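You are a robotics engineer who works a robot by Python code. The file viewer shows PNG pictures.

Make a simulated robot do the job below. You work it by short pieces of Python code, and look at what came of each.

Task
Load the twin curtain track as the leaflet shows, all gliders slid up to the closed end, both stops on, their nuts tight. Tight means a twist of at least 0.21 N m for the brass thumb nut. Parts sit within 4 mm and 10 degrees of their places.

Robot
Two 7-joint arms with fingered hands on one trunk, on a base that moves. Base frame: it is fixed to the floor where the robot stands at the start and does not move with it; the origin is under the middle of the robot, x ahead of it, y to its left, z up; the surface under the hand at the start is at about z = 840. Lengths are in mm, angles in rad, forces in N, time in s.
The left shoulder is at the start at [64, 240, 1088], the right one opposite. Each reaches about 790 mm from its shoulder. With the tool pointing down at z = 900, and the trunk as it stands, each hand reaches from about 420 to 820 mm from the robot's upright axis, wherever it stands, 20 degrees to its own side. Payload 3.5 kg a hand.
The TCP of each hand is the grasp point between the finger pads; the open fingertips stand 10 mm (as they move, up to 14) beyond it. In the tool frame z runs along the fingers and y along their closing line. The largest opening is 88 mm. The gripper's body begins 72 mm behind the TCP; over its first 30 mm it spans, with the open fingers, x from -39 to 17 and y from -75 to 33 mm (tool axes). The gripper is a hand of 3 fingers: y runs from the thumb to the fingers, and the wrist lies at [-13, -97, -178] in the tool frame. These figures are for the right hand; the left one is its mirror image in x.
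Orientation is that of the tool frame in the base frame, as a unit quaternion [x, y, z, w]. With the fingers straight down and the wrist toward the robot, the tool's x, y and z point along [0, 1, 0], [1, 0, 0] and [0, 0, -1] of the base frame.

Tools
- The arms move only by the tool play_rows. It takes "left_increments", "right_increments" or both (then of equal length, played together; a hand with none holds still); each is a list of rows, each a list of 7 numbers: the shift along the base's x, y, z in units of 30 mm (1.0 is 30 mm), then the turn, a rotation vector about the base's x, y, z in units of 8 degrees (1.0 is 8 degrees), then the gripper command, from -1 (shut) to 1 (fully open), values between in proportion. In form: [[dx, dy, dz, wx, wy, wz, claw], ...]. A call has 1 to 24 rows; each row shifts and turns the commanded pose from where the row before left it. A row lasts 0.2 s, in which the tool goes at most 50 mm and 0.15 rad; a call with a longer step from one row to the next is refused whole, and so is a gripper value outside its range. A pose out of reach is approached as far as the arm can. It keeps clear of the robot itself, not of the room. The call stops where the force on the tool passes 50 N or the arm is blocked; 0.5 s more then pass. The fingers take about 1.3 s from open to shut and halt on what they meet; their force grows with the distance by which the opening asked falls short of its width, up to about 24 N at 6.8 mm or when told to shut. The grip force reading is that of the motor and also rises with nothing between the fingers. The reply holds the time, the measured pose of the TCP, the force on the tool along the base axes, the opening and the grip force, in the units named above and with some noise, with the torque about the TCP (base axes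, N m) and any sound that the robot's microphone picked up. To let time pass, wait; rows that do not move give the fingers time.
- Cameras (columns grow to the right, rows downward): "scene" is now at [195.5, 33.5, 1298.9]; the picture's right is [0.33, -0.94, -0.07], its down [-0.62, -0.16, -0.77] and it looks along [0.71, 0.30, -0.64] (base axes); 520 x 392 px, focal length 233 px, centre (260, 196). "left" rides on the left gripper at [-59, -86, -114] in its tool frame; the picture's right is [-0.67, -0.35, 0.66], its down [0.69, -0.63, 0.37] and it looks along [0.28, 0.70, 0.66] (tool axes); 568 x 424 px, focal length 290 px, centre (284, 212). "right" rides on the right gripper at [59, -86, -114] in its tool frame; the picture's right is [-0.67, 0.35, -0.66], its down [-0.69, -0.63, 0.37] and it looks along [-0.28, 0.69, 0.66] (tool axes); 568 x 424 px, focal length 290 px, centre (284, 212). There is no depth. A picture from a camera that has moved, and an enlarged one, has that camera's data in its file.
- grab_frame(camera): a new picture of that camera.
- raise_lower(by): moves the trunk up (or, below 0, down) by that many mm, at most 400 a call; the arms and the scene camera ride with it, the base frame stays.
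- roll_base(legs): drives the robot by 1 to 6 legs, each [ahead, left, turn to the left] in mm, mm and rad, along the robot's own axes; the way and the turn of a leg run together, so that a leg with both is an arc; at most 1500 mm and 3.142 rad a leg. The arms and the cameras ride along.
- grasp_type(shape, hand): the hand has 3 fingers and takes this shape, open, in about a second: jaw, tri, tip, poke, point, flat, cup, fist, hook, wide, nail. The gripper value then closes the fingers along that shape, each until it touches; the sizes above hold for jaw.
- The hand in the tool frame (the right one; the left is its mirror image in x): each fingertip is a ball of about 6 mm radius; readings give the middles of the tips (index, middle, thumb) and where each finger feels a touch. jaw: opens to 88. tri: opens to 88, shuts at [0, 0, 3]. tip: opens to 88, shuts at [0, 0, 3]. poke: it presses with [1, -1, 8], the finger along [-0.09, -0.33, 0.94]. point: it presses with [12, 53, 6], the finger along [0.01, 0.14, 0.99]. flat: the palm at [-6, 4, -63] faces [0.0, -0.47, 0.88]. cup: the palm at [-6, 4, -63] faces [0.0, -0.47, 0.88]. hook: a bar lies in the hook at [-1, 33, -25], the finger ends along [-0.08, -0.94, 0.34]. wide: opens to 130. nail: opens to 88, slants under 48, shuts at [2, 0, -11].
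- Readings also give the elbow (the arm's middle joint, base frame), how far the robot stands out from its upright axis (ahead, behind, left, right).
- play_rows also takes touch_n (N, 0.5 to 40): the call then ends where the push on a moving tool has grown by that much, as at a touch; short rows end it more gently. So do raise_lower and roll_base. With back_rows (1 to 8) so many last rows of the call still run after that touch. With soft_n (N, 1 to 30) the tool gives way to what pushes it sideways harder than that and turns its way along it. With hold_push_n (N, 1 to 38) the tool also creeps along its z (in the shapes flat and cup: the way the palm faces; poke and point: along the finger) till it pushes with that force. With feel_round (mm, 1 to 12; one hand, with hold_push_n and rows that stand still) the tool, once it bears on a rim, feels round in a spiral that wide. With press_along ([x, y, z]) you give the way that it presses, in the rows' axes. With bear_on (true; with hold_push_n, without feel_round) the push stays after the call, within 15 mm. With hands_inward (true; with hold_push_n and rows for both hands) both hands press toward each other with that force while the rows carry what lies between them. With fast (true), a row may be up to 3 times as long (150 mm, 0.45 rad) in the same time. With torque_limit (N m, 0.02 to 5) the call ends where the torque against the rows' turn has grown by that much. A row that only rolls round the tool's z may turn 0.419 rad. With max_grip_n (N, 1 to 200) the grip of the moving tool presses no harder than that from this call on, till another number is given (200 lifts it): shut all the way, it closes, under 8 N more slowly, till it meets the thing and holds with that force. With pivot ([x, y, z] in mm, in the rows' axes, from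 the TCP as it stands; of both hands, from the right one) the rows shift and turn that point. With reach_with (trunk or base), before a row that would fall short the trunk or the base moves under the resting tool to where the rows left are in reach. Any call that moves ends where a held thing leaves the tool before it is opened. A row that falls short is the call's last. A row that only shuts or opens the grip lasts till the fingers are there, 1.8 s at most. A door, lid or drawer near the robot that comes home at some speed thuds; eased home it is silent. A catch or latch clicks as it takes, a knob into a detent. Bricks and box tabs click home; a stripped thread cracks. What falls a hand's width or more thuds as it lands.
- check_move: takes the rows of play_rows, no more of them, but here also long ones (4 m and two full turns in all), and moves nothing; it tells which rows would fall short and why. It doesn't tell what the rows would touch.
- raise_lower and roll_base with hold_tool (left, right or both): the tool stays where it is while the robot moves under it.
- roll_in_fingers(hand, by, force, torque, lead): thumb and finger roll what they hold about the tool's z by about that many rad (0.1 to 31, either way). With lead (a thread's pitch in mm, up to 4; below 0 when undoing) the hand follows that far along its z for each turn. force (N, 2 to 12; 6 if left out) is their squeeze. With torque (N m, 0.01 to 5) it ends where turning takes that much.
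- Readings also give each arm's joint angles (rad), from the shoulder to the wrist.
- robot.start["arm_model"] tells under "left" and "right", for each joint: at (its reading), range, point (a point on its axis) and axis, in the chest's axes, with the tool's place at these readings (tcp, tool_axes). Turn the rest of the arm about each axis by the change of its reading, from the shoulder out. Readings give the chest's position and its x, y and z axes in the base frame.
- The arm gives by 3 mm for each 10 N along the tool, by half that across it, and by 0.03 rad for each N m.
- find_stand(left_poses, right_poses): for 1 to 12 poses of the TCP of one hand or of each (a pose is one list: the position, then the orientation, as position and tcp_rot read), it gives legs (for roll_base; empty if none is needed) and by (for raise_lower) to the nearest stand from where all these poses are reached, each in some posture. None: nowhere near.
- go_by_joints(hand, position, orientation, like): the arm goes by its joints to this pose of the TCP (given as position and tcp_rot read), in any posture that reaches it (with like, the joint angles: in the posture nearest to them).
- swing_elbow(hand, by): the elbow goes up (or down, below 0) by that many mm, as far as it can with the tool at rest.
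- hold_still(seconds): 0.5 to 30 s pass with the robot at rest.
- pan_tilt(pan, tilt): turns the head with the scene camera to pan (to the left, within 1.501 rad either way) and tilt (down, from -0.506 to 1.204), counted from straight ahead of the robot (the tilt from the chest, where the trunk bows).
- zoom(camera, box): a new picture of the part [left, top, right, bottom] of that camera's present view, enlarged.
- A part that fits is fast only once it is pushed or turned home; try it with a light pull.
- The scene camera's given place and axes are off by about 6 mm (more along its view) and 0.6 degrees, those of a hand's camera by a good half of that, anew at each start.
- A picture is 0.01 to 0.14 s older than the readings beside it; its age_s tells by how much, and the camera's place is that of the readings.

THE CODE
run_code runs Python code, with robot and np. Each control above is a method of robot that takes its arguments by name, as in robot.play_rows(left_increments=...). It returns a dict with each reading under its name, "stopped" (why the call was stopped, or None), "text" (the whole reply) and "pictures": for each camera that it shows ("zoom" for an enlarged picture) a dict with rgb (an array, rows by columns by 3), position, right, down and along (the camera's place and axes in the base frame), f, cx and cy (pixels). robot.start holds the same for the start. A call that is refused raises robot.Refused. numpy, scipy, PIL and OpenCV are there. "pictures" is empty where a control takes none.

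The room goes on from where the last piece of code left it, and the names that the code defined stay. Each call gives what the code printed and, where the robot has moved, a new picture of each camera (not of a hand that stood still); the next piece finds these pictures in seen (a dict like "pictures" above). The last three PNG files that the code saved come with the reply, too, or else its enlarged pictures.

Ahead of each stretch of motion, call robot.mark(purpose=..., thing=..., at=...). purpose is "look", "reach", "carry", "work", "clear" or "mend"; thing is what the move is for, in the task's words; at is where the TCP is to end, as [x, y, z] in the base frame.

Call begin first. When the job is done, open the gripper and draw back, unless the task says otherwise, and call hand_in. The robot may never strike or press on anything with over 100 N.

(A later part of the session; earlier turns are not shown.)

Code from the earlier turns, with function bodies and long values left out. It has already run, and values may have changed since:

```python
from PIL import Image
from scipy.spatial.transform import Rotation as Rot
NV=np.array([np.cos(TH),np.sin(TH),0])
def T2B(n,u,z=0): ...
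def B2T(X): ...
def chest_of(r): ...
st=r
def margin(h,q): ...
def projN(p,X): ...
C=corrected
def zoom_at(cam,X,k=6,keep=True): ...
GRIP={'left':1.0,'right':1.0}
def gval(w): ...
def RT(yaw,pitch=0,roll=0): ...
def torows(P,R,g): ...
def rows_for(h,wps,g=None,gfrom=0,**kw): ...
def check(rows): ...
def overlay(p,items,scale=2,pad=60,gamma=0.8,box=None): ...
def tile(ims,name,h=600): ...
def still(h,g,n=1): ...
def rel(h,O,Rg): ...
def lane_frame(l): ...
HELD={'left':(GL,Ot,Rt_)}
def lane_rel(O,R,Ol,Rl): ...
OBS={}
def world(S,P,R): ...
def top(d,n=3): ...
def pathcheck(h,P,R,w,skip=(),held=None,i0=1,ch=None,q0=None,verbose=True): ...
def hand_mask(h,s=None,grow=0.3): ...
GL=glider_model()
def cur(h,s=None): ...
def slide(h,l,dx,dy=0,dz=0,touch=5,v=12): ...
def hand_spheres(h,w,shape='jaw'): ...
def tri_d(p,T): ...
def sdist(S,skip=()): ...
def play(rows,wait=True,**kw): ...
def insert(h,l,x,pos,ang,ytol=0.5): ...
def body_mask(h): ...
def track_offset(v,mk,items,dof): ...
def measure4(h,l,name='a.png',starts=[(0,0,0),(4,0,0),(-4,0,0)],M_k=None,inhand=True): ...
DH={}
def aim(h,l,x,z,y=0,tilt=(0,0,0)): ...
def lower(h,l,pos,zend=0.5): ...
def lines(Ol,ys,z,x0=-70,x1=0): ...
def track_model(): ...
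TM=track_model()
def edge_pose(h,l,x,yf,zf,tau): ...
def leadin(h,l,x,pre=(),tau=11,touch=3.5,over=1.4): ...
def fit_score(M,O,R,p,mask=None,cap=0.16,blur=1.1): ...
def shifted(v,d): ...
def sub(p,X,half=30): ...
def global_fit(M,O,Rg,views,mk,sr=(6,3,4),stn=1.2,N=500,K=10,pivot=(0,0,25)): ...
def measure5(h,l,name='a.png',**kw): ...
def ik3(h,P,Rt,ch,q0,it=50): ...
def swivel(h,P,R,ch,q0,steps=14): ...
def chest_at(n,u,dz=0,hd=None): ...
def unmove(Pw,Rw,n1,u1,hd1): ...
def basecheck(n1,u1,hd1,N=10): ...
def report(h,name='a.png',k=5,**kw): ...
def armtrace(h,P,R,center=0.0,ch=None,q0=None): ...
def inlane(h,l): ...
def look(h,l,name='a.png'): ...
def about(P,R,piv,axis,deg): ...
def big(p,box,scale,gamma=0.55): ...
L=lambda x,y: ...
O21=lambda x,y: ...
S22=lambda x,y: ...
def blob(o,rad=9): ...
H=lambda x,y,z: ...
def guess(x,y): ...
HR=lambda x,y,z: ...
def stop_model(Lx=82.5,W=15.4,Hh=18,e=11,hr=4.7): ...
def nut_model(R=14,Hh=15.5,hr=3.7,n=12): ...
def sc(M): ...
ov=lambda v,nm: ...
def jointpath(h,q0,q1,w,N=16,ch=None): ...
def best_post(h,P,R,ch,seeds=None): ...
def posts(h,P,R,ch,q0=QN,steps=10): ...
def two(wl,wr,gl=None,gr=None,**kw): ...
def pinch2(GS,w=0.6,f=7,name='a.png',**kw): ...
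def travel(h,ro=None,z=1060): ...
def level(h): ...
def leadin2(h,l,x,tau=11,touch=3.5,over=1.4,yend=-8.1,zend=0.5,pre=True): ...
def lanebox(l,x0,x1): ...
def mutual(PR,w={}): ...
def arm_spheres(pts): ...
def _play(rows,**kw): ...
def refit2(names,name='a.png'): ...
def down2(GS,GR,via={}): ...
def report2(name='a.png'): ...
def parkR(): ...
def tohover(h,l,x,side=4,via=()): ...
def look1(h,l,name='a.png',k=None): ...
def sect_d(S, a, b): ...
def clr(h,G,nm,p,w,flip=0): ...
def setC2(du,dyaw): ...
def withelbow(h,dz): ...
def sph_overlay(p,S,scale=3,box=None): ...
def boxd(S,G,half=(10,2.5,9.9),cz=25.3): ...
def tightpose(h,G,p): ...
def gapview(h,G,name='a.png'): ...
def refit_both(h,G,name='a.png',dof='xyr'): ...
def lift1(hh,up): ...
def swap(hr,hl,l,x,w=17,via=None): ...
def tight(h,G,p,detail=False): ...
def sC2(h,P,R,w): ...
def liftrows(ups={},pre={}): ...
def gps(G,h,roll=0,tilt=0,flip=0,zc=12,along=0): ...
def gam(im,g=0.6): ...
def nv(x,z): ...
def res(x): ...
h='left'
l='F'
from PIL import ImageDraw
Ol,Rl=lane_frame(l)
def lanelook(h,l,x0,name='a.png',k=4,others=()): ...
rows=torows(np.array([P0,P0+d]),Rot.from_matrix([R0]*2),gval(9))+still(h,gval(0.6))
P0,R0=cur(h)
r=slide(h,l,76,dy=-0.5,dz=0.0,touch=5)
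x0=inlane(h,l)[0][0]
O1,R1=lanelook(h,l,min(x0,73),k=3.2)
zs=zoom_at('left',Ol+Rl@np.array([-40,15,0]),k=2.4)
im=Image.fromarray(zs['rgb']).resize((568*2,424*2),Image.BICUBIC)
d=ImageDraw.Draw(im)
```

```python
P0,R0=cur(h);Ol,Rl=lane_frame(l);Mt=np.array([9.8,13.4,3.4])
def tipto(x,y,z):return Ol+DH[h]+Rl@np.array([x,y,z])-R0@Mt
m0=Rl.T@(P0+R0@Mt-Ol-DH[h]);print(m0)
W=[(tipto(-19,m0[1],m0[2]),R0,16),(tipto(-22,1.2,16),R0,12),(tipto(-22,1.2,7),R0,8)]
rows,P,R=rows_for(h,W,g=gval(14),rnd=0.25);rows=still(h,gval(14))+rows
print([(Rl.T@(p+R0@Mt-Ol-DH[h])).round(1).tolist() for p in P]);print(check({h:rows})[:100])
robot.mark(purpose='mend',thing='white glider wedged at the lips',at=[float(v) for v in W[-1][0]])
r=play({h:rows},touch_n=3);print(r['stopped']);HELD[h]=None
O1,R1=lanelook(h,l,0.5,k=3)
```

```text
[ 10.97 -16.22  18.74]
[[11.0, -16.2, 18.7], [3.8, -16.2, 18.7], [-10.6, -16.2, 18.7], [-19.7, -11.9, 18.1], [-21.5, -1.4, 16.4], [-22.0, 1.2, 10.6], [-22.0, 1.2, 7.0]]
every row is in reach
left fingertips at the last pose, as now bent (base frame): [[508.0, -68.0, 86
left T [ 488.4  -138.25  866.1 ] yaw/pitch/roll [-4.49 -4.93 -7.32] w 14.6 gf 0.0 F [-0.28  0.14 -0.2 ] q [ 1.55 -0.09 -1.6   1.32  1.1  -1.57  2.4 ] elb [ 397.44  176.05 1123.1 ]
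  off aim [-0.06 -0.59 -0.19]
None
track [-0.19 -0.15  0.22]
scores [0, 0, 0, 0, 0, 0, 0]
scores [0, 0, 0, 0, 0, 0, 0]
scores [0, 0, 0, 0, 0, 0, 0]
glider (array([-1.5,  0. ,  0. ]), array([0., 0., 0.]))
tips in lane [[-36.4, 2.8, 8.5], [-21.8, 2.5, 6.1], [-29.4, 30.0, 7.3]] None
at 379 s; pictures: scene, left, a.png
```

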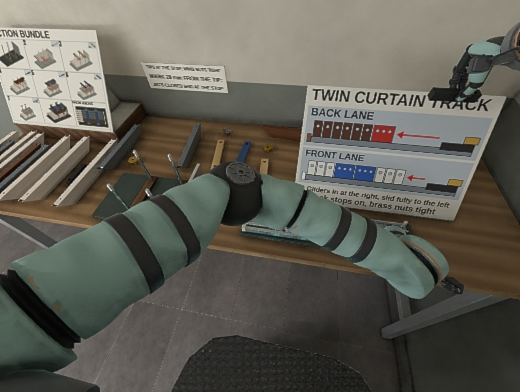

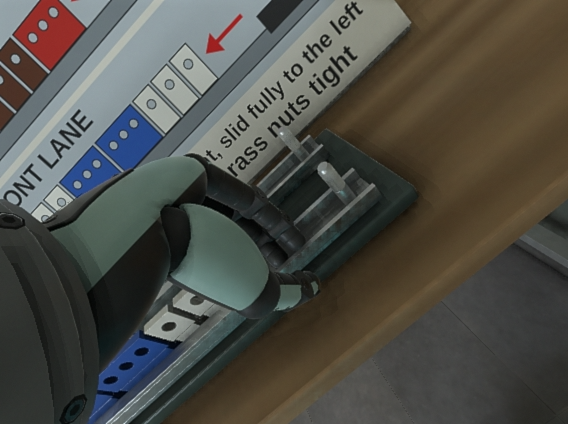

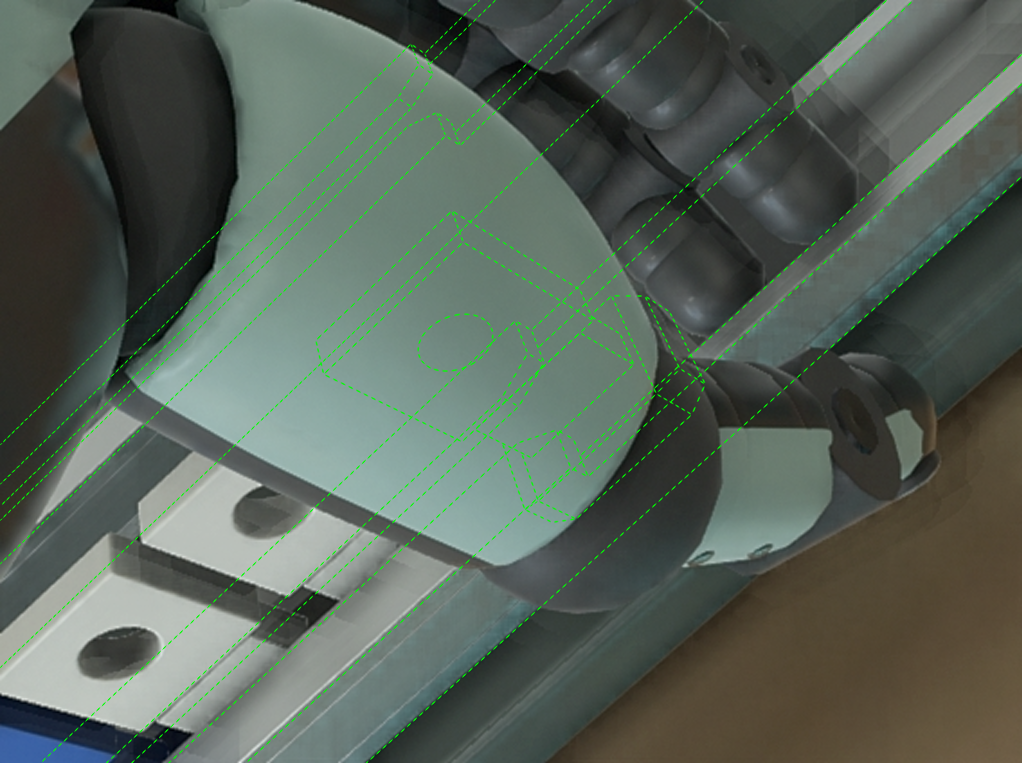

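```python
P0,R0=cur(h);Mt=np.array(st[h+'_fingertips'][1])
W=[(tipto(-17,1.3,6.7),R0,8),(tipto(-6.5,1.0,6.7),R0,8),(tipto(-8,0.3,17),R0,10)]
rows,P,R=rows_for(h,W,rnd=0)
rows=torows(np.array([P0,W[0][0],(W[0][0]+W[1][0])/2,W[1][0],W[2][0]]),Rot.from_matrix([R0]*5),GRIP[h])
robot.mark(purpose='work',thing='white glider, pushing the front lane gliders to the closed end',at=[float(v) for v in tipto(58.5,0,17)])
r=play({h:rows},touch_n=6);print(r['stopped'])
P0,R0=cur(h);mkb=body_mask(h);zw=zoom_at(h,Ol-30*Rl[:,0]+30*NV,k=1.5)
dh=track_offset(zw,mkb,[(GL,Ol+Rl@np.array([x,0,0]),Rl) for x in(10,34,58)],'xyz');print('track',Rl.T@dh);DH[h]=dh
print('tips in lane',((P0+np.array(st[h+'_fingertips'])@R0.T-Ol-dh)@Rl).round(1).tolist(),st.get(h+'_touch'))
zA=zoom_at(h,Ol+Rl@np.array([25,0,15]),k=2.2)
Ms=[(GL,Ol+dh+Rl@np.array([x,0,0]),Rl) for x in(10,34,58)]
zs=zoom_at('scene',Ol+Rl@np.array([220,0,15]),k=5)
tile([overlay(zA,Ms,scale=2,box=[0,0,568,424]),overlay(zs,[(GL,Ol+Rl@np.array([x+10,0,0]),Rl) for x in(176,200,224)],scale=2,box=[0,0,520,392])],'a.png',680)
```

```text
left T [ 491.19 -125.32  877.3 ] yaw/pitch/roll [-4.49 -4.93 -7.32] w 14.6 gf 0.0 F [-0.97 -0.36  0.  ] q [ 1.57 -0.02 -1.6   1.41  1.12 -1.59  2.43] elb [ 407.75  191.87 1136.9 ]
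  off aim [-0.35 -0.05 -0.55]
None
track [-0.12  0.43 -0.23]
tips in lane [[-22.7, 0.3, 19.3], [-8.1, 0.1, 16.9], [-15.7, 27.5, 18.1]] None
at 381 s; pictures: scene, left, a.png
```

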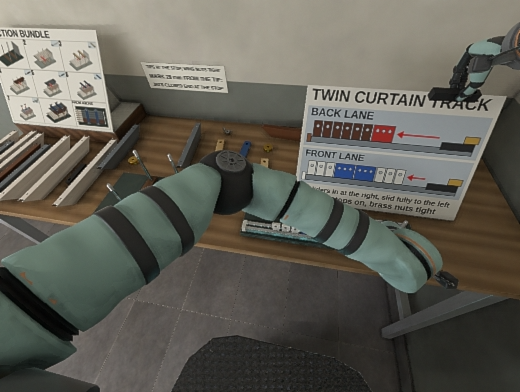

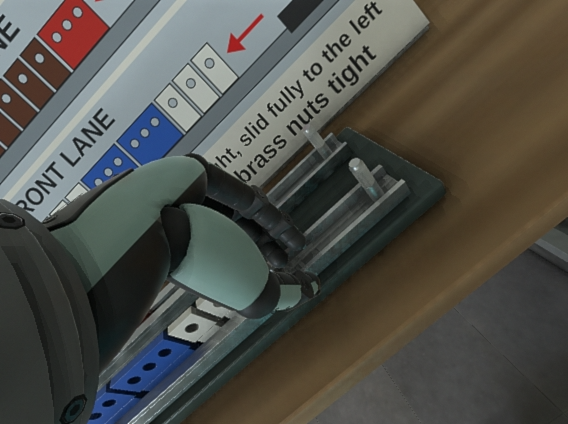

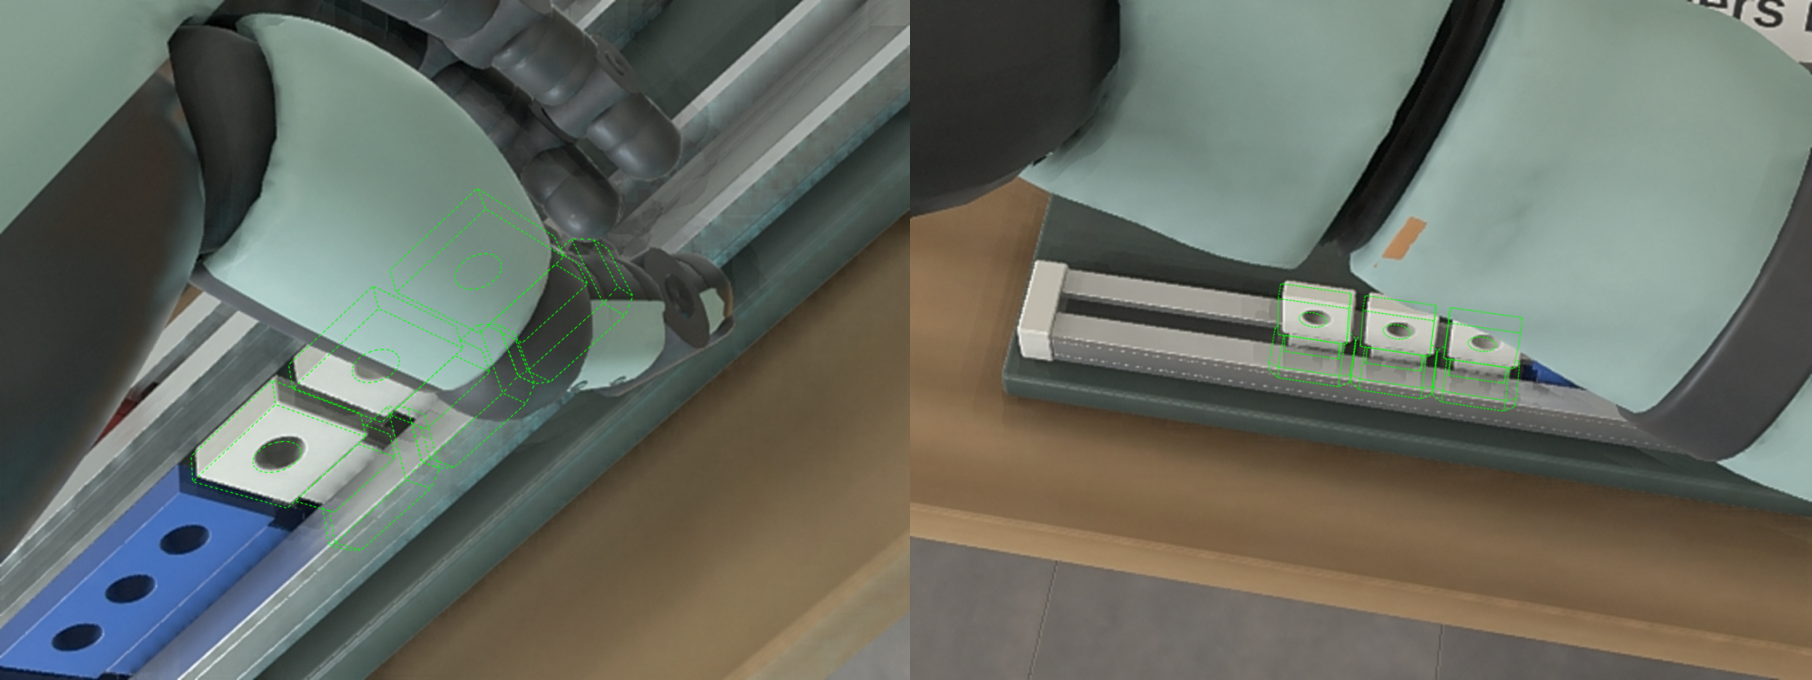

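```python
P0,R0=cur(h)
rows,P,R=rows_for(h,[(tipto(-4,0,16.6),R0,6),(tipto(61.5,0,16.6),R0,10)],rnd=0)
r=play({h:rows},touch_n=5);print(r['stopped'])
P0,R0=cur(h);mkb=body_mask(h);zw=zoom_at(h,Ol+10*Rl[:,0]+30*NV,k=1.3)
dh=track_offset(zw,mkb,[(GL,Ol+Rl@np.array([x,0,0]),Rl) for x in(73,97,121)],'xyz');print('track',Rl.T@dh);DH[h]=dh
print('tips in lane',((P0+np.array(st[h+'_fingertips'])@R0.T-Ol-dh)@Rl).round(1).tolist(),st.get(h+'_touch'))
zA=zoom_at(h,Ol+Rl@np.array([95,0,15]),k=2.2)
Ms=[(GL,Ol+dh+Rl@np.array([x,0,0]),Rl) for x in(73,97,121)]
zs=zoom_at('scene',Ol+Rl@np.array([270,0,15]),k=6)
tile([overlay(zA,Ms,scale=2,box=[0,0,568,424]),overlay(zs,[(GL,Ol+Rl@np.array([x,0,0]),Rl) for x in(249,273,297)],scale=2,box=[0,0,520,392])],'a.png',680)
```

```text
left T [488.99 -55.78 876.3 ] yaw/pitch/roll [-4.49 -4.93 -7.32] w 14.6 gf 0.0 F [-0.04 -1.61 -0.1 ] q [ 1.54  0.19 -1.64  1.7   1.09 -1.64  2.53] elb [ 426.52  253.64 1142.2 ]
  off aim [-0.93 -1.17  0.32]
None
track [-0.82  0.18  0.1 ]
tips in lane [[46.5, 1.4, 19.0], [60.1, 1.2, 16.9], [53.4, 28.6, 17.8]] [None, [14.1, 14.3, 2.0], None]
at 384 s; pictures: scene, left, a.png
```

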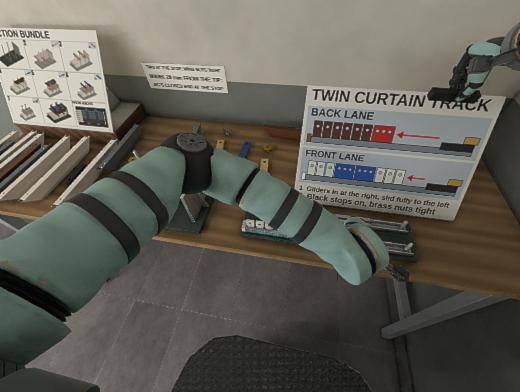

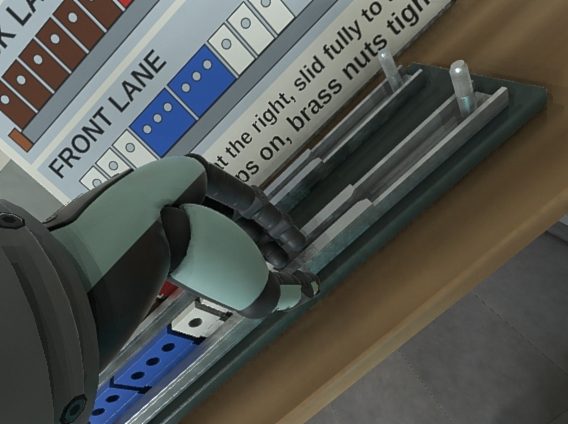

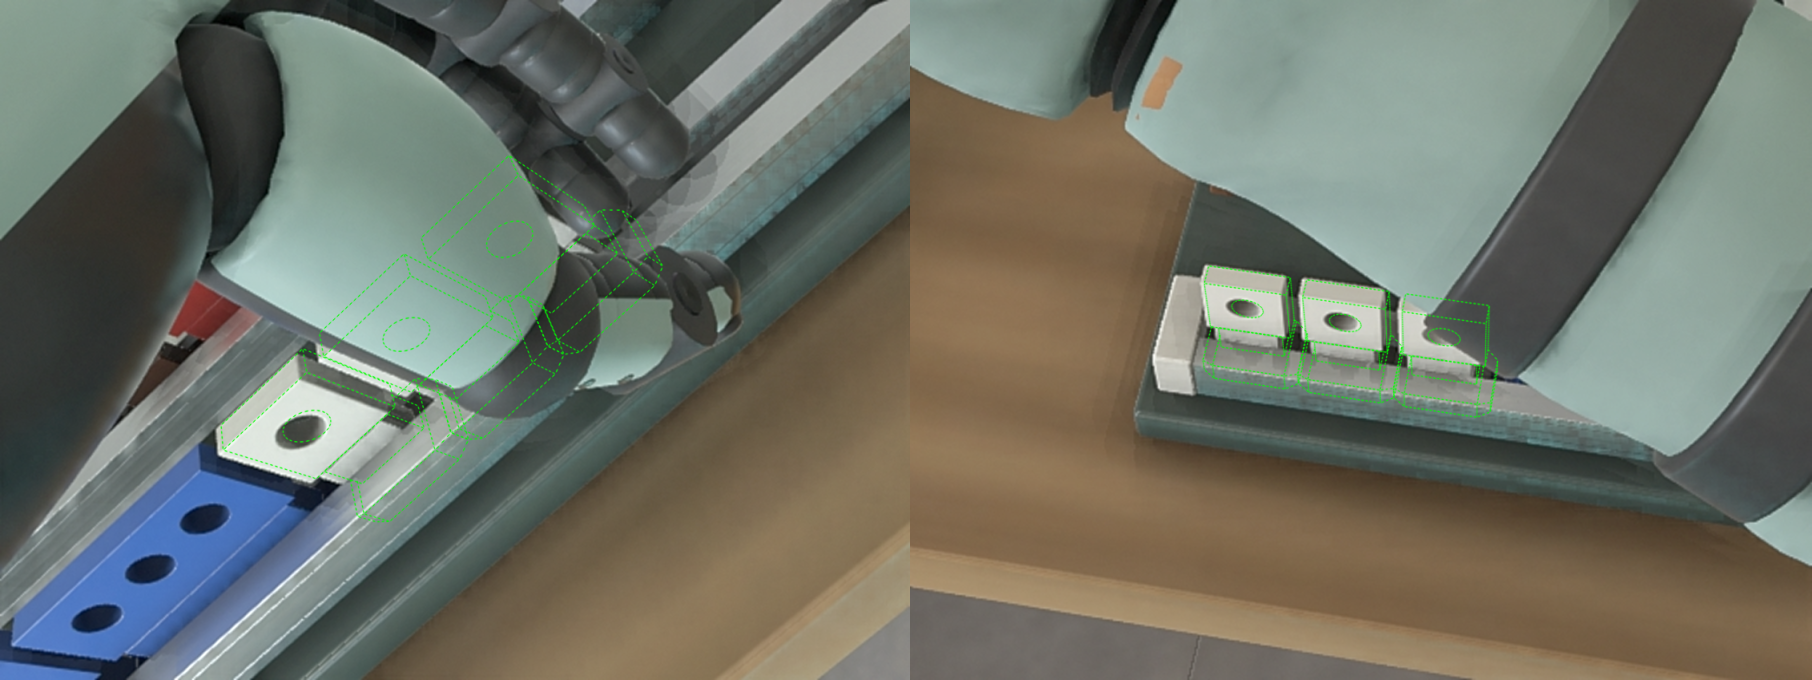

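```python
P0,R0=cur(h)
zs0=zoom_at('scene',Ol+Rl@np.array([285,0,15]),k=8)
r=play({h:torows(np.array([P0,P0+2.0*Rl[:,0]]),Rot.from_matrix([R0]*2),GRIP[h])+still(h,GRIP[h],2)},touch_n=5);print(r['stopped'],r.get(h+'_mean force'))
zs=zoom_at('scene',Ol+Rl@np.array([285,0,15]),k=8)
Ms=[(GL,Ol+Rl@np.array([x,0,0]),Rl) for x in(249,273,297)]
tile([overlay(zs0,Ms,scale=2,box=[0,0,520,392]),overlay(zs,Ms,scale=2,box=[0,0,520,392])],'a.png',680)
```

```text
left T [489.82 -55.   876.7 ] yaw/pitch/roll [-4.56 -5.02 -7.41] w 15.0 gf 0.0 F [-0.72 -4.04  0.3 ] q [ 1.54  0.2  -1.65  1.7   1.09 -1.64  2.53] elb [ 429.36  256.95 1144.1 ]
  off aim [-0.4  -1.75  0.52]
None [0.35, -3.45, 0.16]
at 385 s; pictures: scene, a.png
```

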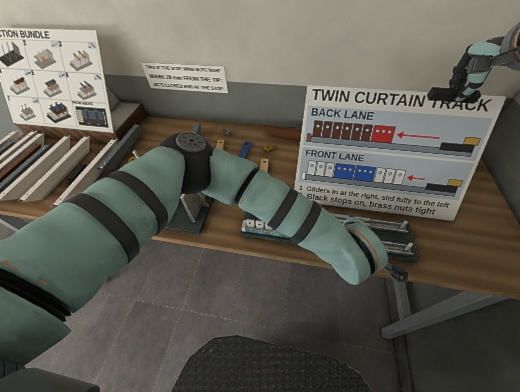

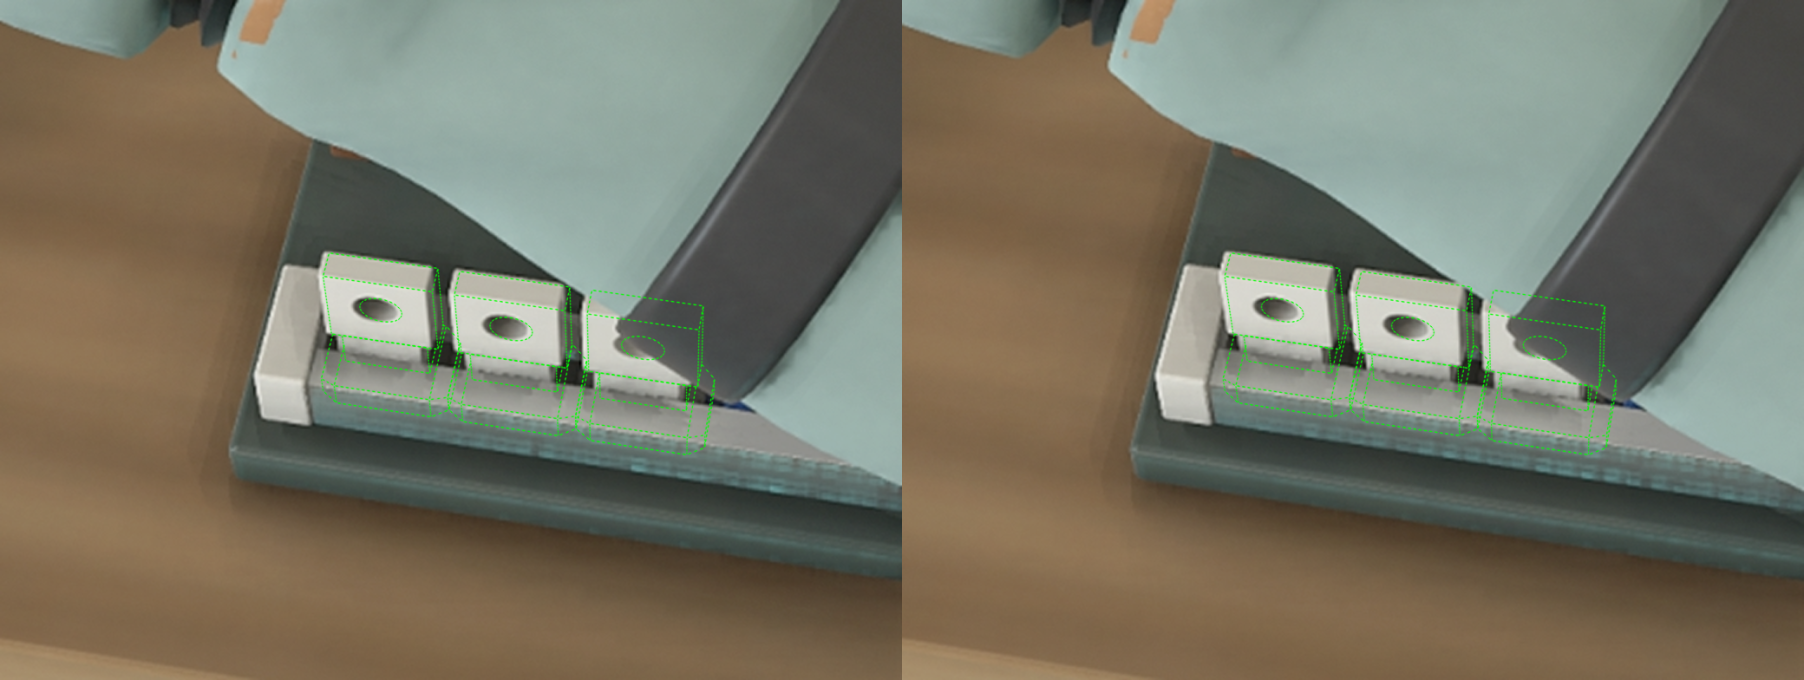

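```python
lanebox('F',61,309)
ch=chest_of(st);print(OBS['nut1'][:2],st['chest position'])
def studP(l,z=0):
    Ol,Rl=lane_frame(l);return Ol+Rl@np.array([-75.8,0,z])
qL=np.array(st['left_joint angles'])
def reach(h,P,R,ch,q0):
    sw=swivel(h,P,R,ch,np.array(q0,float),steps=8)
    if not sw:return None
    b=max(sw,key=lambda a:min(margin(h,a[0]),0.6)-0.02*np.linalg.norm(a[0]-q0));return round(margin(h,b[0]),2),round(b[0][3],2),round(min(sdist(arm_spheres(b[1])).values()))
for yaw in(30,15,0,-15,-30,-45,-60,-75,-90,-105):
    R=RT(yaw);Pn=T2B(824,201,856)
    d=sdist(world(hand_spheres('left',45),Pn,R),('nut1','table'))
    print(yaw,'nut1',reach('left',Pn,R,ch,qL),top(d,2),'| F',reach('left',studP('F',33),R,ch,qL),'| B',reach('left',studP('B',33),R,ch,qL),top(sdist(world(hand_spheres('left',36),studP('B',33),R),('studB',)),2))
```

```text
(array([784.06, 323.45, 849.  ]), array([15., 15.,  8.])) [63.9, 86.5, 1186.4]
30 nut1 None leaflet:28 brownsect:30 | F None | B None trackB:14 trackF:26
15 nut1 None leaflet:24 brownsect:27 | F None | B None trackB:15 studF:22
0 nut1 None brownsect:23 leaflet:31 | F (0.03, np.float64(0.74), 157) | B None trackB:15 studF:20
-15 nut1 None brownsect:20 leaflet:56 | F (0.15, np.float64(0.93), 157) | B (0.03, np.float64(0.5), 139) trackB:15 studF:21
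-30 nut1 None brownsect:21 leaflet:86 | F (0.24, np.float64(1.03), 157) | B (0.15, np.float64(0.67), 143) trackB:14 studF:25
-45 nut1 None brownsect:25 leafbase:81 | F (0.3, np.float64(1.07), 149) | B (0.21, np.float64(0.7), 140) trackB:13 trackF:29
-60 nut1 None brownsect:32 leafbase:73 | F (0.33, np.float64(1.04), 140) | B (0.21, np.float64(0.61), 138) trackB:13 trackF:34
-75 nut1 None brownsect:41 leafbase:68 | F (0.33, np.float64(0.94), 136) | B (0.09, np.float64(0.29), 122) trackB:13 table:38
-90 nut1 None brownsect:53 leafbase:67 | F (0.28, np.float64(0.77), 136) | B None trackB:13 table:38
-105 nut1 None brownsect:62 leafbase:63 | F (0.02, np.float64(0.36), 130) | B None trackB:13 trackF:36
at 385 s; pictures: none, as the robot has not moved
```

```python
for b in[(110,45),(130,45),(150,45),(170,45),(150,75)]:
    ch=chest_at(*b,-70);print(b)
    for yaw in(15,0,-15,-30,-45,-60,-75,-90):
        R=RT(yaw);Pn=T2B(824,201,856)
        f=lambda x:None if x is None else (x[0],float(x[1]))
        print('  ',yaw,'nut1',f(reach('left',Pn,R,ch,qL)),'| F',f(reach('left',studP('F',33),R,ch,qL)),'| B',f(reach('left',studP('B',33),R,ch,qL)))
qq=lambda R:[float(v) for v in Rot.from_matrix(R).as_quat()]
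print(robot.find_stand(left_poses=[[*map(float,T2B(824,201,856)),*qq(RT(-15))]])['text'])
```

```text
(110, 45)
   15 nut1 (0.53, 0.57) | F (0.06, 0.97) | B None
   0 nut1 (0.59, 0.63) | F (0.17, 1.15) | B (0.15, 0.91)
   -15 nut1 (0.52, 0.56) | F (0.27, 1.28) | B (0.26, 1.06)
   -30 nut1 None | F (0.35, 1.36) | B (0.34, 1.14)
   -45 nut1 None | F (0.41, 1.39) | B (0.4, 1.16)
   -60 nut1 None | F (0.45, 1.37) | B (0.43, 1.12)
   -75 nut1 None | F (0.47, 1.31) | B (0.42, 1.02)
   -90 nut1 None | F (0.35, 1.19) | B (0.36, 0.85)
(130, 45)
   15 nut1 (0.79, 0.83) | F (0.06, 1.04) | B (0.04, 0.8)
   0 nut1 (0.83, 0.86) | F (0.17, 1.21) | B (0.17, 1.01)
   -15 nut1 (0.79, 0.82) | F (0.26, 1.34) | B (0.27, 1.14)
   -30 nut1 (0.65, 0.69) | F (0.34, 1.41) | B (0.35, 1.22)
   -45 nut1 (0.27, 0.31) | F (0.41, 1.45) | B (0.41, 1.24)
   -60 nut1 None | F (0.45, 1.44) | B (0.44, 1.21)
   -75 nut1 None | F (0.48, 1.38) | B (0.44, 1.13)
   -90 nut1 None | F (0.34, 1.28) | B (0.38, 0.99)
(150, 45)
   15 nut1 (0.91, 1.01) | F (0.06, 1.1) | B (0.06, 0.9)
   0 nut1 (1.0, 1.04) | F (0.16, 1.26) | B (0.17, 1.09)
   -15 nut1 (0.97, 1.01) | F (0.25, 1.39) | B (0.27, 1.21)
   -30 nut1 (0.87, 0.91) | F (0.33, 1.47) | B (0.35, 1.29)
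   -45 nut1 (0.64, 0.72) | F (0.4, 1.51) | B (0.41, 1.32)
   -60 nut1 (0.03, 0.19) | F (0.45, 1.5) | B (0.45, 1.3)
   -75 nut1 None | F (0.48, 1.45) | B (0.46, 1.23)
   -90 nut1 None | F (0.33, 1.35) | B (0.37, 1.1)
(170, 45)
   15 nut1 (0.9, 1.15) | F (0.05, 1.15) | B (0.07, 0.98)
   0 nut1 (1.02, 1.18) | F (0.14, 1.31) | B (0.17, 1.15)
   -15 nut1 (1.02, 1.16) | F (0.23, 1.43) | B (0.27, 1.28)
   -30 nut1 (1.04, 1.07) | F (0.31, 1.51) | B (0.35, 1.36)
   -45 nut1 (0.63, 0.93) | F (0.38, 1.56) | B (0.41, 1.39)
   -60 nut1 (0.66, 0.69) | F (0.44, 1.56) | B (0.46, 1.37)
   -75 nut1 None | F (0.47, 1.52) | B (0.47, 1.31)
   -90 nut1 None | F (0.31, 1.42) | B (0.35, 1.19)
(150, 75)
   15 nut1 (0.89, 0.95) | F None | B None
   0 nut1 (0.95, 1.0) | F (0.04, 1.07) | B (0.04, 0.85)
   -15 nut1 (0.94, 0.98) | F (0.14, 1.22) | B (0.15, 1.02)
   -30 nut1 (0.85, 0.89) | F (0.23, 1.31) | B (0.24, 1.12)
   -45 nut1 (0.63, 0.71) | F (0.3, 1.36) | B (0.3, 1.16)
   -60 nut1 None | F (0.35, 1.36) | B (0.34, 1.14)
   -75 nut1 None | F (0.37, 1.31) | B (0.35, 1.06)
   -90 nut1 None | F (0.37, 1.22) | B (0.32, 0.92)
legs: [[75.0, 0.0, 0.0]]
by: -200.0
at 385 s; pictures: scene
```

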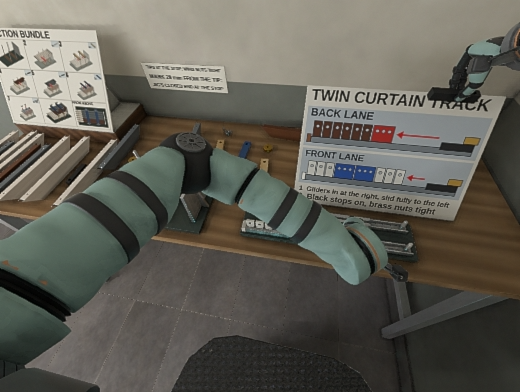

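```python
hl,hr='left','right';DH[hr]=np.zeros(3);XS=-45.8
P0,R0=cur(hl);Rn=RT(0)
WL=[(P0+Rl@np.array([-7,0,6]),R0,10),(P0+Rl@np.array([-9,0,45]),R0,20),(T2B(540,120,1000),RT(-2,-2,-3),45),(T2B(650,235,1010),Rn,45),(T2B(745,233,985),Rn,40)]
Ph,Rh=aim(hr,'B',XS,41);Pr,Rr=cur(hr)
WR=[(Pr+T2B(-10,0,-2),Rr,3),(Ph+T2B(10,-4,110),Rh,35),(Ph+T2B(0,0,30),Rh,30),(Ph,Rh,15)]
rows,PR=two(WL,WR,gl=gval(46),rnd=0.5)
for x in rows[hl][:5]:x[6]=GRIP[hl]
pathcheck(hl,*PR[hl],30,i0=4);pathcheck(hr,*PR[hr],12,held=HELD[hr]);mutual(PR);print(check(rows)[:400])
armtrace(hr,*PR[hr]);print(check({hr:rows_for(hr,WR[1:]+[aim(hr,'B',XS,0)])[0]})[:200])
```

```text
15 rows | hand gF:23@4 trackF:47@4 gB:58@5 trackB:59@4 table:69@4 | arm post0:139@15 jigplate:140@5 | held  | margin 0.43 ik err 0.0
15 rows | hand studB:23@15 trackB:37@15 studF:47@15 trackF:50@15 leaflet:58@15 | arm sidewall:54@10 studF:164@15 | held studB:9@15 trackB:30@15 studF:49@15 | margin 0.41 ik err 0.0
between hands [227, 223, 211, 196, 183, 167, 155, 135, 131, 139, 164, 200, 236, 256, 275, 285]
every row is in reach
left fingertips at the last pose, as now bent (base frame): [[715.0, 343.0, 981.0], [713.0, 357.0, 981.0], [688.0, 344.0, 983.0]]
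right fingertips at the last pose, as now bent (base frame): [[593.0, -64.0, 910.0], [595.0, -78.0, 912.0], [570.0, -74.0, 911.0]]
1 [ 686. -183. 1148.] [ 1.63  1.24 -1.23  1.68  1.49 -1.32  1.21] 0.0 sidewall:73 leaflet_top:240 elb [ 337. -372. 1267.]
2 [ 683. -183. 1147.] [ 1.63  1.24 -1.23  1.7   1.48 -1.32  1.22] 0.0 sidewall:72 leaflet_top:242 elb [ 336. -373. 1268.]
3 [ 680. -183. 1147.] [ 1.63  1.25 -1.23  1.71  1.48 -1.33  1.22] 0.0 sidewall:70 leaflet_top:244 elb [ 334. -375. 1268.]
4 [ 677. -183. 1145.] [ 1.62  1.26 -1.23  1.73  1.48 -1.33  1.24] 0.0 sidewall:68 leaflet_top:245 elb [ 332. -377. 1268.]
5 [ 662. -180. 1128.] [ 1.61  1.28 -1.25  1.79  1.48 -1.35  1.29] 0.0 sidewall:65 leaflet_top:244 elb [ 329. -380. 1265.]
6 [ 642. -176. 1104.] [ 1.59  1.29 -1.28  1.87  1.47 -1.38  1.37] 0.0 sidewall:60 leaflet_top:244 elb [ 325. -385. 1262.]
7 [ 622. -171. 1079.] [ 1.57  1.3  -1.3   1.95  1.46 -1.42  1.45] 0.0 sidewall:57 leaflet_top:246 elb [ 323. -388. 1257.]
8 [ 601. -167. 1055.] [ 1.54  1.3  -1.33  2.02  1.44 -1.45  1.53] 0.0 sidewall:56 leaflet_top:249 elb [ 322. -389. 1252.]
9 [ 582. -163. 1031.] [ 1.52  1.3  -1.36  2.07  1.43 -1.48  1.6 ] 0.0 sidewall:55 leaflet:253 elb [ 323. -390. 1246.]
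10 [ 572. -161. 1005.] [ 1.48  1.28 -1.38  2.1   1.37 -1.48  1.66] 0.0 sidewall:55 leaflet:247 elb [ 325. -390. 1235.]
11 [ 569. -159.  978.] [ 1.42  1.26 -1.41  2.1   1.28 -1.45  1.69] 0.0 sidewall:55 studF:227 elb [ 328. -390. 1221.]
12 [ 566. -158.  952.] [ 1.37  1.23 -1.43  2.1   1.2  -1.43  1.72] 0.0 sidewall:57 studF:201 elb [ 331. -388. 1207.]
13 [ 565. -158.  934.] [ 1.33  1.21 -1.44  2.09  1.14 -1.42  1.74] 0.0 sidewall:58 studF:184 elb [ 333. -387. 1196.]
14 [ 565. -158.  920.] [ 1.31  1.19 -1.45  2.07  1.1  -1.4   1.75] 0.0 sidewall:60 studF:170 elb [ 335. -385. 1188.]
15 [ 565. -158.  913.] [ 1.29  1.18 -1.45  2.06  1.08 -1.4   1.75] 0.1 sidewall:60 studF:164 elb [ 335. -385. 1184.]
every row is in reach
right fingertips at the last pose, as now bent (base frame): [[593.0, -64.0, 869.0], [595.0, -78.0, 872.0], [570.0, -74.0, 870.0]]
at 385 s; pictures: scene
```

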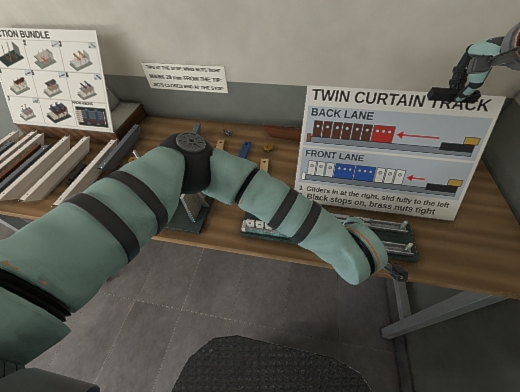

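```python
for x in rows[hl][6:]:x[6]=1.0
for x in rows[hl][:6]:x[6]=GRIP[hl]
pathcheck(hl,*PR[hl],88,i0=7)
robot.mark(purpose='carry',thing='black stop',at=[float(v) for v in aim(hr,'B',XS,0)[0]])
r=play(rows);print(r['stopped'])
def measureS(h,l,name='a.png',**kw):
    M,Ot,Rt_=HELD[h];P,R=cur(h);O,Rg=P+R@Ot,R@Rt_;Ol,Rl=lane_frame(l);mk0=hand_mask(h);mkb=body_mask(h);cen=O+Rg@M.P.mean(0)
    zA=zoom_at(h,(cen+Ol+Rl@np.array([-45,0,15]))/2,k=2.4);zw=zoom_at(h,lane_frame('F')[0]-30*Rl[:,0]+30*NV,k=1.7);zs=zoom_at('scene',(cen+Ol+Rl@np.array([-45,0,15]))/2,k=6)
    dh=track_offset(zw,mkb,[(M,O,Rg)],'xyz');ds=track_offset(zs,mkb,[(M,O,Rg)],[0,1]);ds0=ds.copy()
    zs2=shifted(zs,ds-dh)
    O1,R1=global_fit(M,O,Rg,[zA,zs2],lambda p,X,uv:mk0(p,X,uv),**{**dict(sr=(1.5,1.5,1.5),stn=0.7,N=150,pivot=(0,0,12)),**kw})
    HELD[h]=(M,)+rel(h,O1,R1);DH[h]=dh
    pos,ang=lane_rel(O1,R1,Ol+dh,Rl);hole=Rl.T@(O1+R1@M.hole-Ol-dh)
    print('track seen',Rl.T@dh,Rl.T@ds,'| part in lane',pos,ang,'hole',hole)
    F=lane_frame('F')[0]+dh
    tile([overlay(zs2,[(M,O1,R1),(TM,F,Rl)],scale=3,box=[80,40,440,350]),overlay(zA,[(M,O1,R1),(TM,F,Rl)],box=[0,0,568,424])],name,750)
    return pos,ang
h='right';l='B';pos,ang=measureS(h,l)
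```

```text
15 rows | hand gB:73@7 gF:73@7 leaflet:81@10 trackF:95@7 trackB:98@7 | arm post0:139@15 leaflet_top:154@15 | held  | margin 0.43 ik err 0.0
left T [747.25 234.66 984.3 ] yaw/pitch/roll [-0.11 -0.07 -0.09] w 80.5 gf 0.1 F [ 0.33  0.15 -0.8 ] q [ 1.54  0.78 -1.41  1.21  1.45 -1.15  1.25] elb [ 421.09  416.95 1204.1 ]
right T [ 564.58 -158.01  912.6 ] yaw/pitch/roll [ 1.49 -0.46 -8.59] w 10.9 gf 8.3 F [-0.02  1.22  0.4 ] q [ 1.28  1.19 -1.44  2.08  1.07 -1.4   1.75] elb [ 331.92 -383.08 1186.6 ]
  off aim [ 2.15  1.3  -0.15]
  off aim [ 0.39 -1.35  0.11]
None
scores [169, 169, 169, 168, 168, 168, 168]
track seen [-0.02  0.5  -0.23] [-0.41 -0.1   0.  ] | part in lane [-47.21  -0.59  41.16] [ 1.94  1.56 -1.25] hole [-77.2    0.07  41.97]
at 392 s; pictures: scene, right, left, a.png
```

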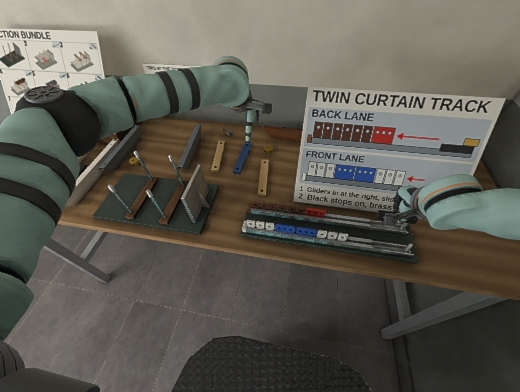

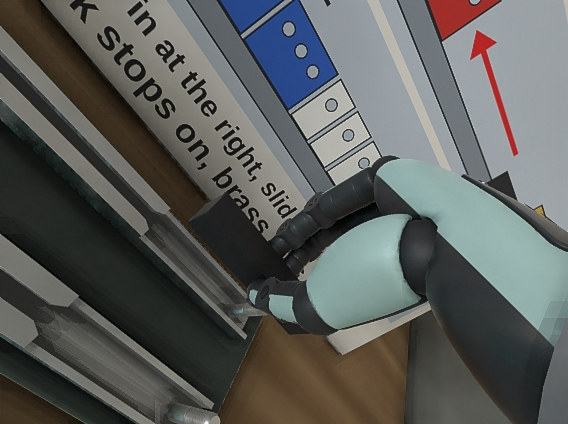

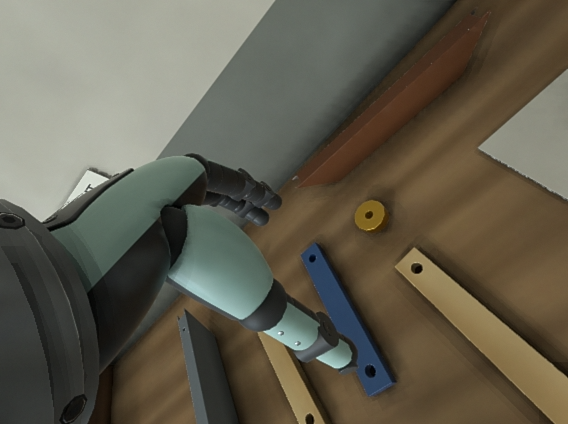

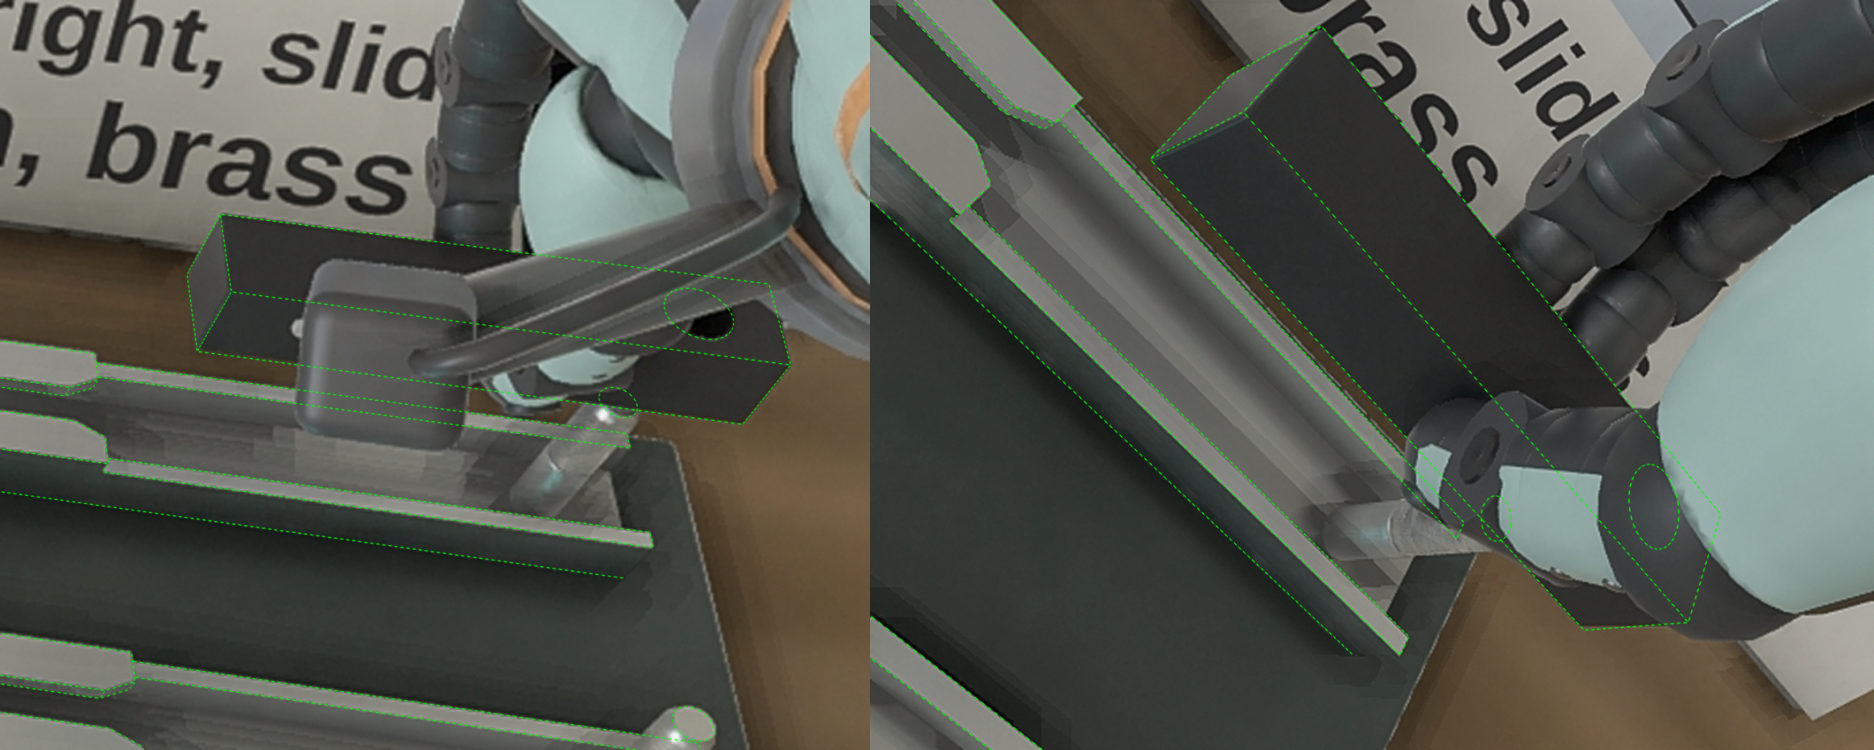

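```python
def seq(h,K,still_n=0,**kw):
    P0,R0=cur(h);rows=torows(np.array([P0]+[k[0] for k in K]),Rot.from_matrix([R0]+[k[1] for k in K]),GRIP[h])+(still(h,GRIP[h],still_n) if still_n else [])
    r=play({h:rows},**kw)
    if r.get(h+'_mean force') is not None:print('mean F in lane',lane_frame('F')[1].T@np.array(r[h+'_mean force']))
    return r
r=seq(h,[aim(h,l,XS,z) for z in(37,34,31,26,20,14.5,11)],2,touch_n=2.5);print(r['stopped'])
pos,ang=measureS(h,l)
```

```text
right T [ 563.48 -156.63  883.4 ] yaw/pitch/roll [ 2.75 -2.57 -6.94] w 10.2 gf 7.4 F [-0.49  0.08  0.1 ] q [ 1.19  1.17 -1.44  2.05  0.91 -1.32  1.76] elb [ 326.02 -383.99 1164.3 ]
  off aim [0.23 1.08 0.09]
mean F in lane [-0.15 -0.22 -0.45]
None
scores [142, 142, 142, 142, 142, 142, 142]
track seen [ 0.5   0.64 -0.66] [-0.36 -0.12  0.  ] | part in lane [-46.08  -0.43  11.52] [-1.27  1.19  0.22] hole [-76.07  -0.55  12.15]
at 398 s; pictures: scene, right, a.png
```

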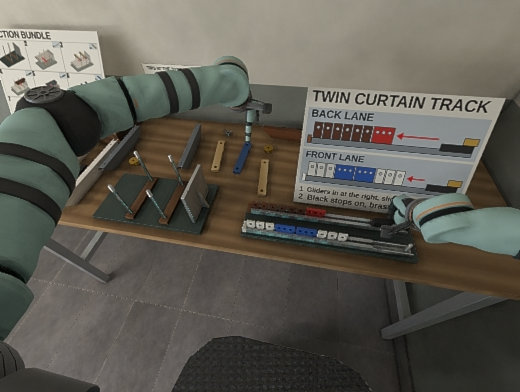

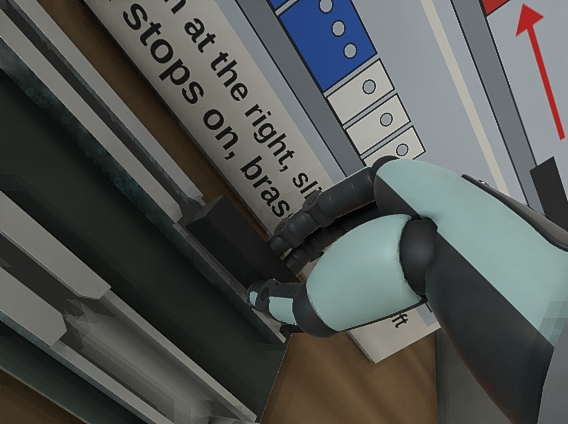

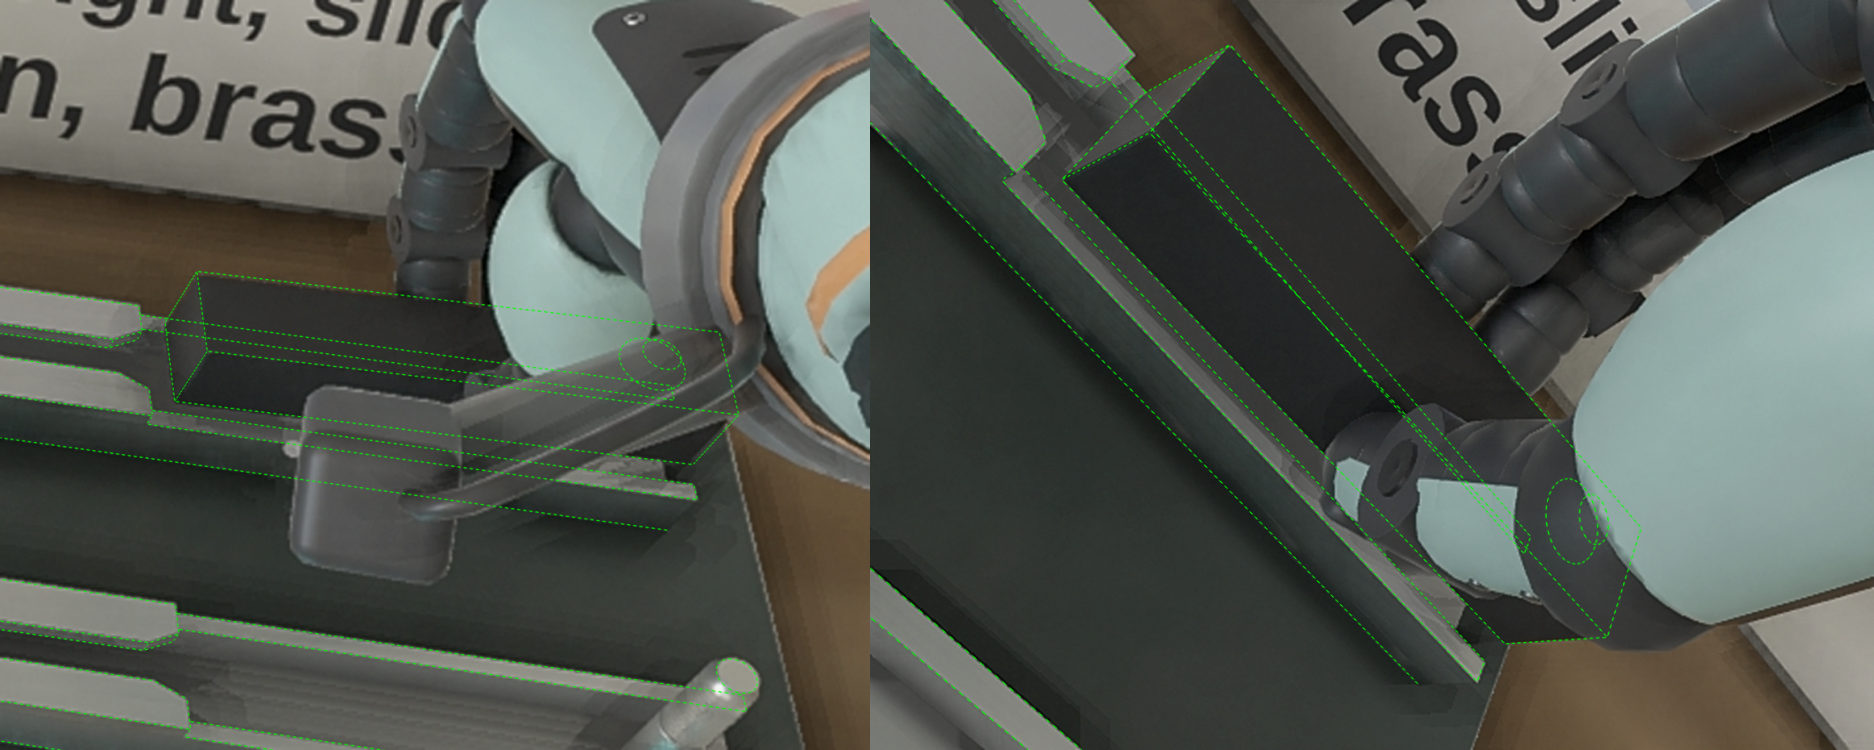

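```python
r=seq(h,[aim(h,l,XS,z) for z in(9.5,7.5,5.5,3,0.5)],2,touch_n=2.5);print(r['stopped'])
pos,ang=measureS(h,l)
```

```text
STOPPED: stopped in row 4 (right hand): the force on the tool changed by as much as was asked; the commanded pose now lies on the row's line, as far along as the tool got
right T [ 564.15 -157.54  879.8 ] yaw/pitch/roll [ 2.41 -1.39 -5.84] w 12.0 gf 8.6 F [ 0.19 -2.05  0.2 ] q [ 1.18  1.17 -1.44  2.04  0.93 -1.29  1.75] elb [ 328.49 -388.32 1164.7 ]
stopped in row 4 (right hand): the force on the tool changed by as much as was asked; the commanded pose now lies on the row's line, as far along as the tool got
scores [173, 173, 173, 173, 173, 173, 173]
track seen [0.32 1.38 0.3 ] [-0.4  -0.17  0.  ] | part in lane [-45.77   0.43   7.15] [0.91 0.05 0.78] hole [-75.77   0.02   7.18]
at 403 s; pictures: scene, right, a.png
```

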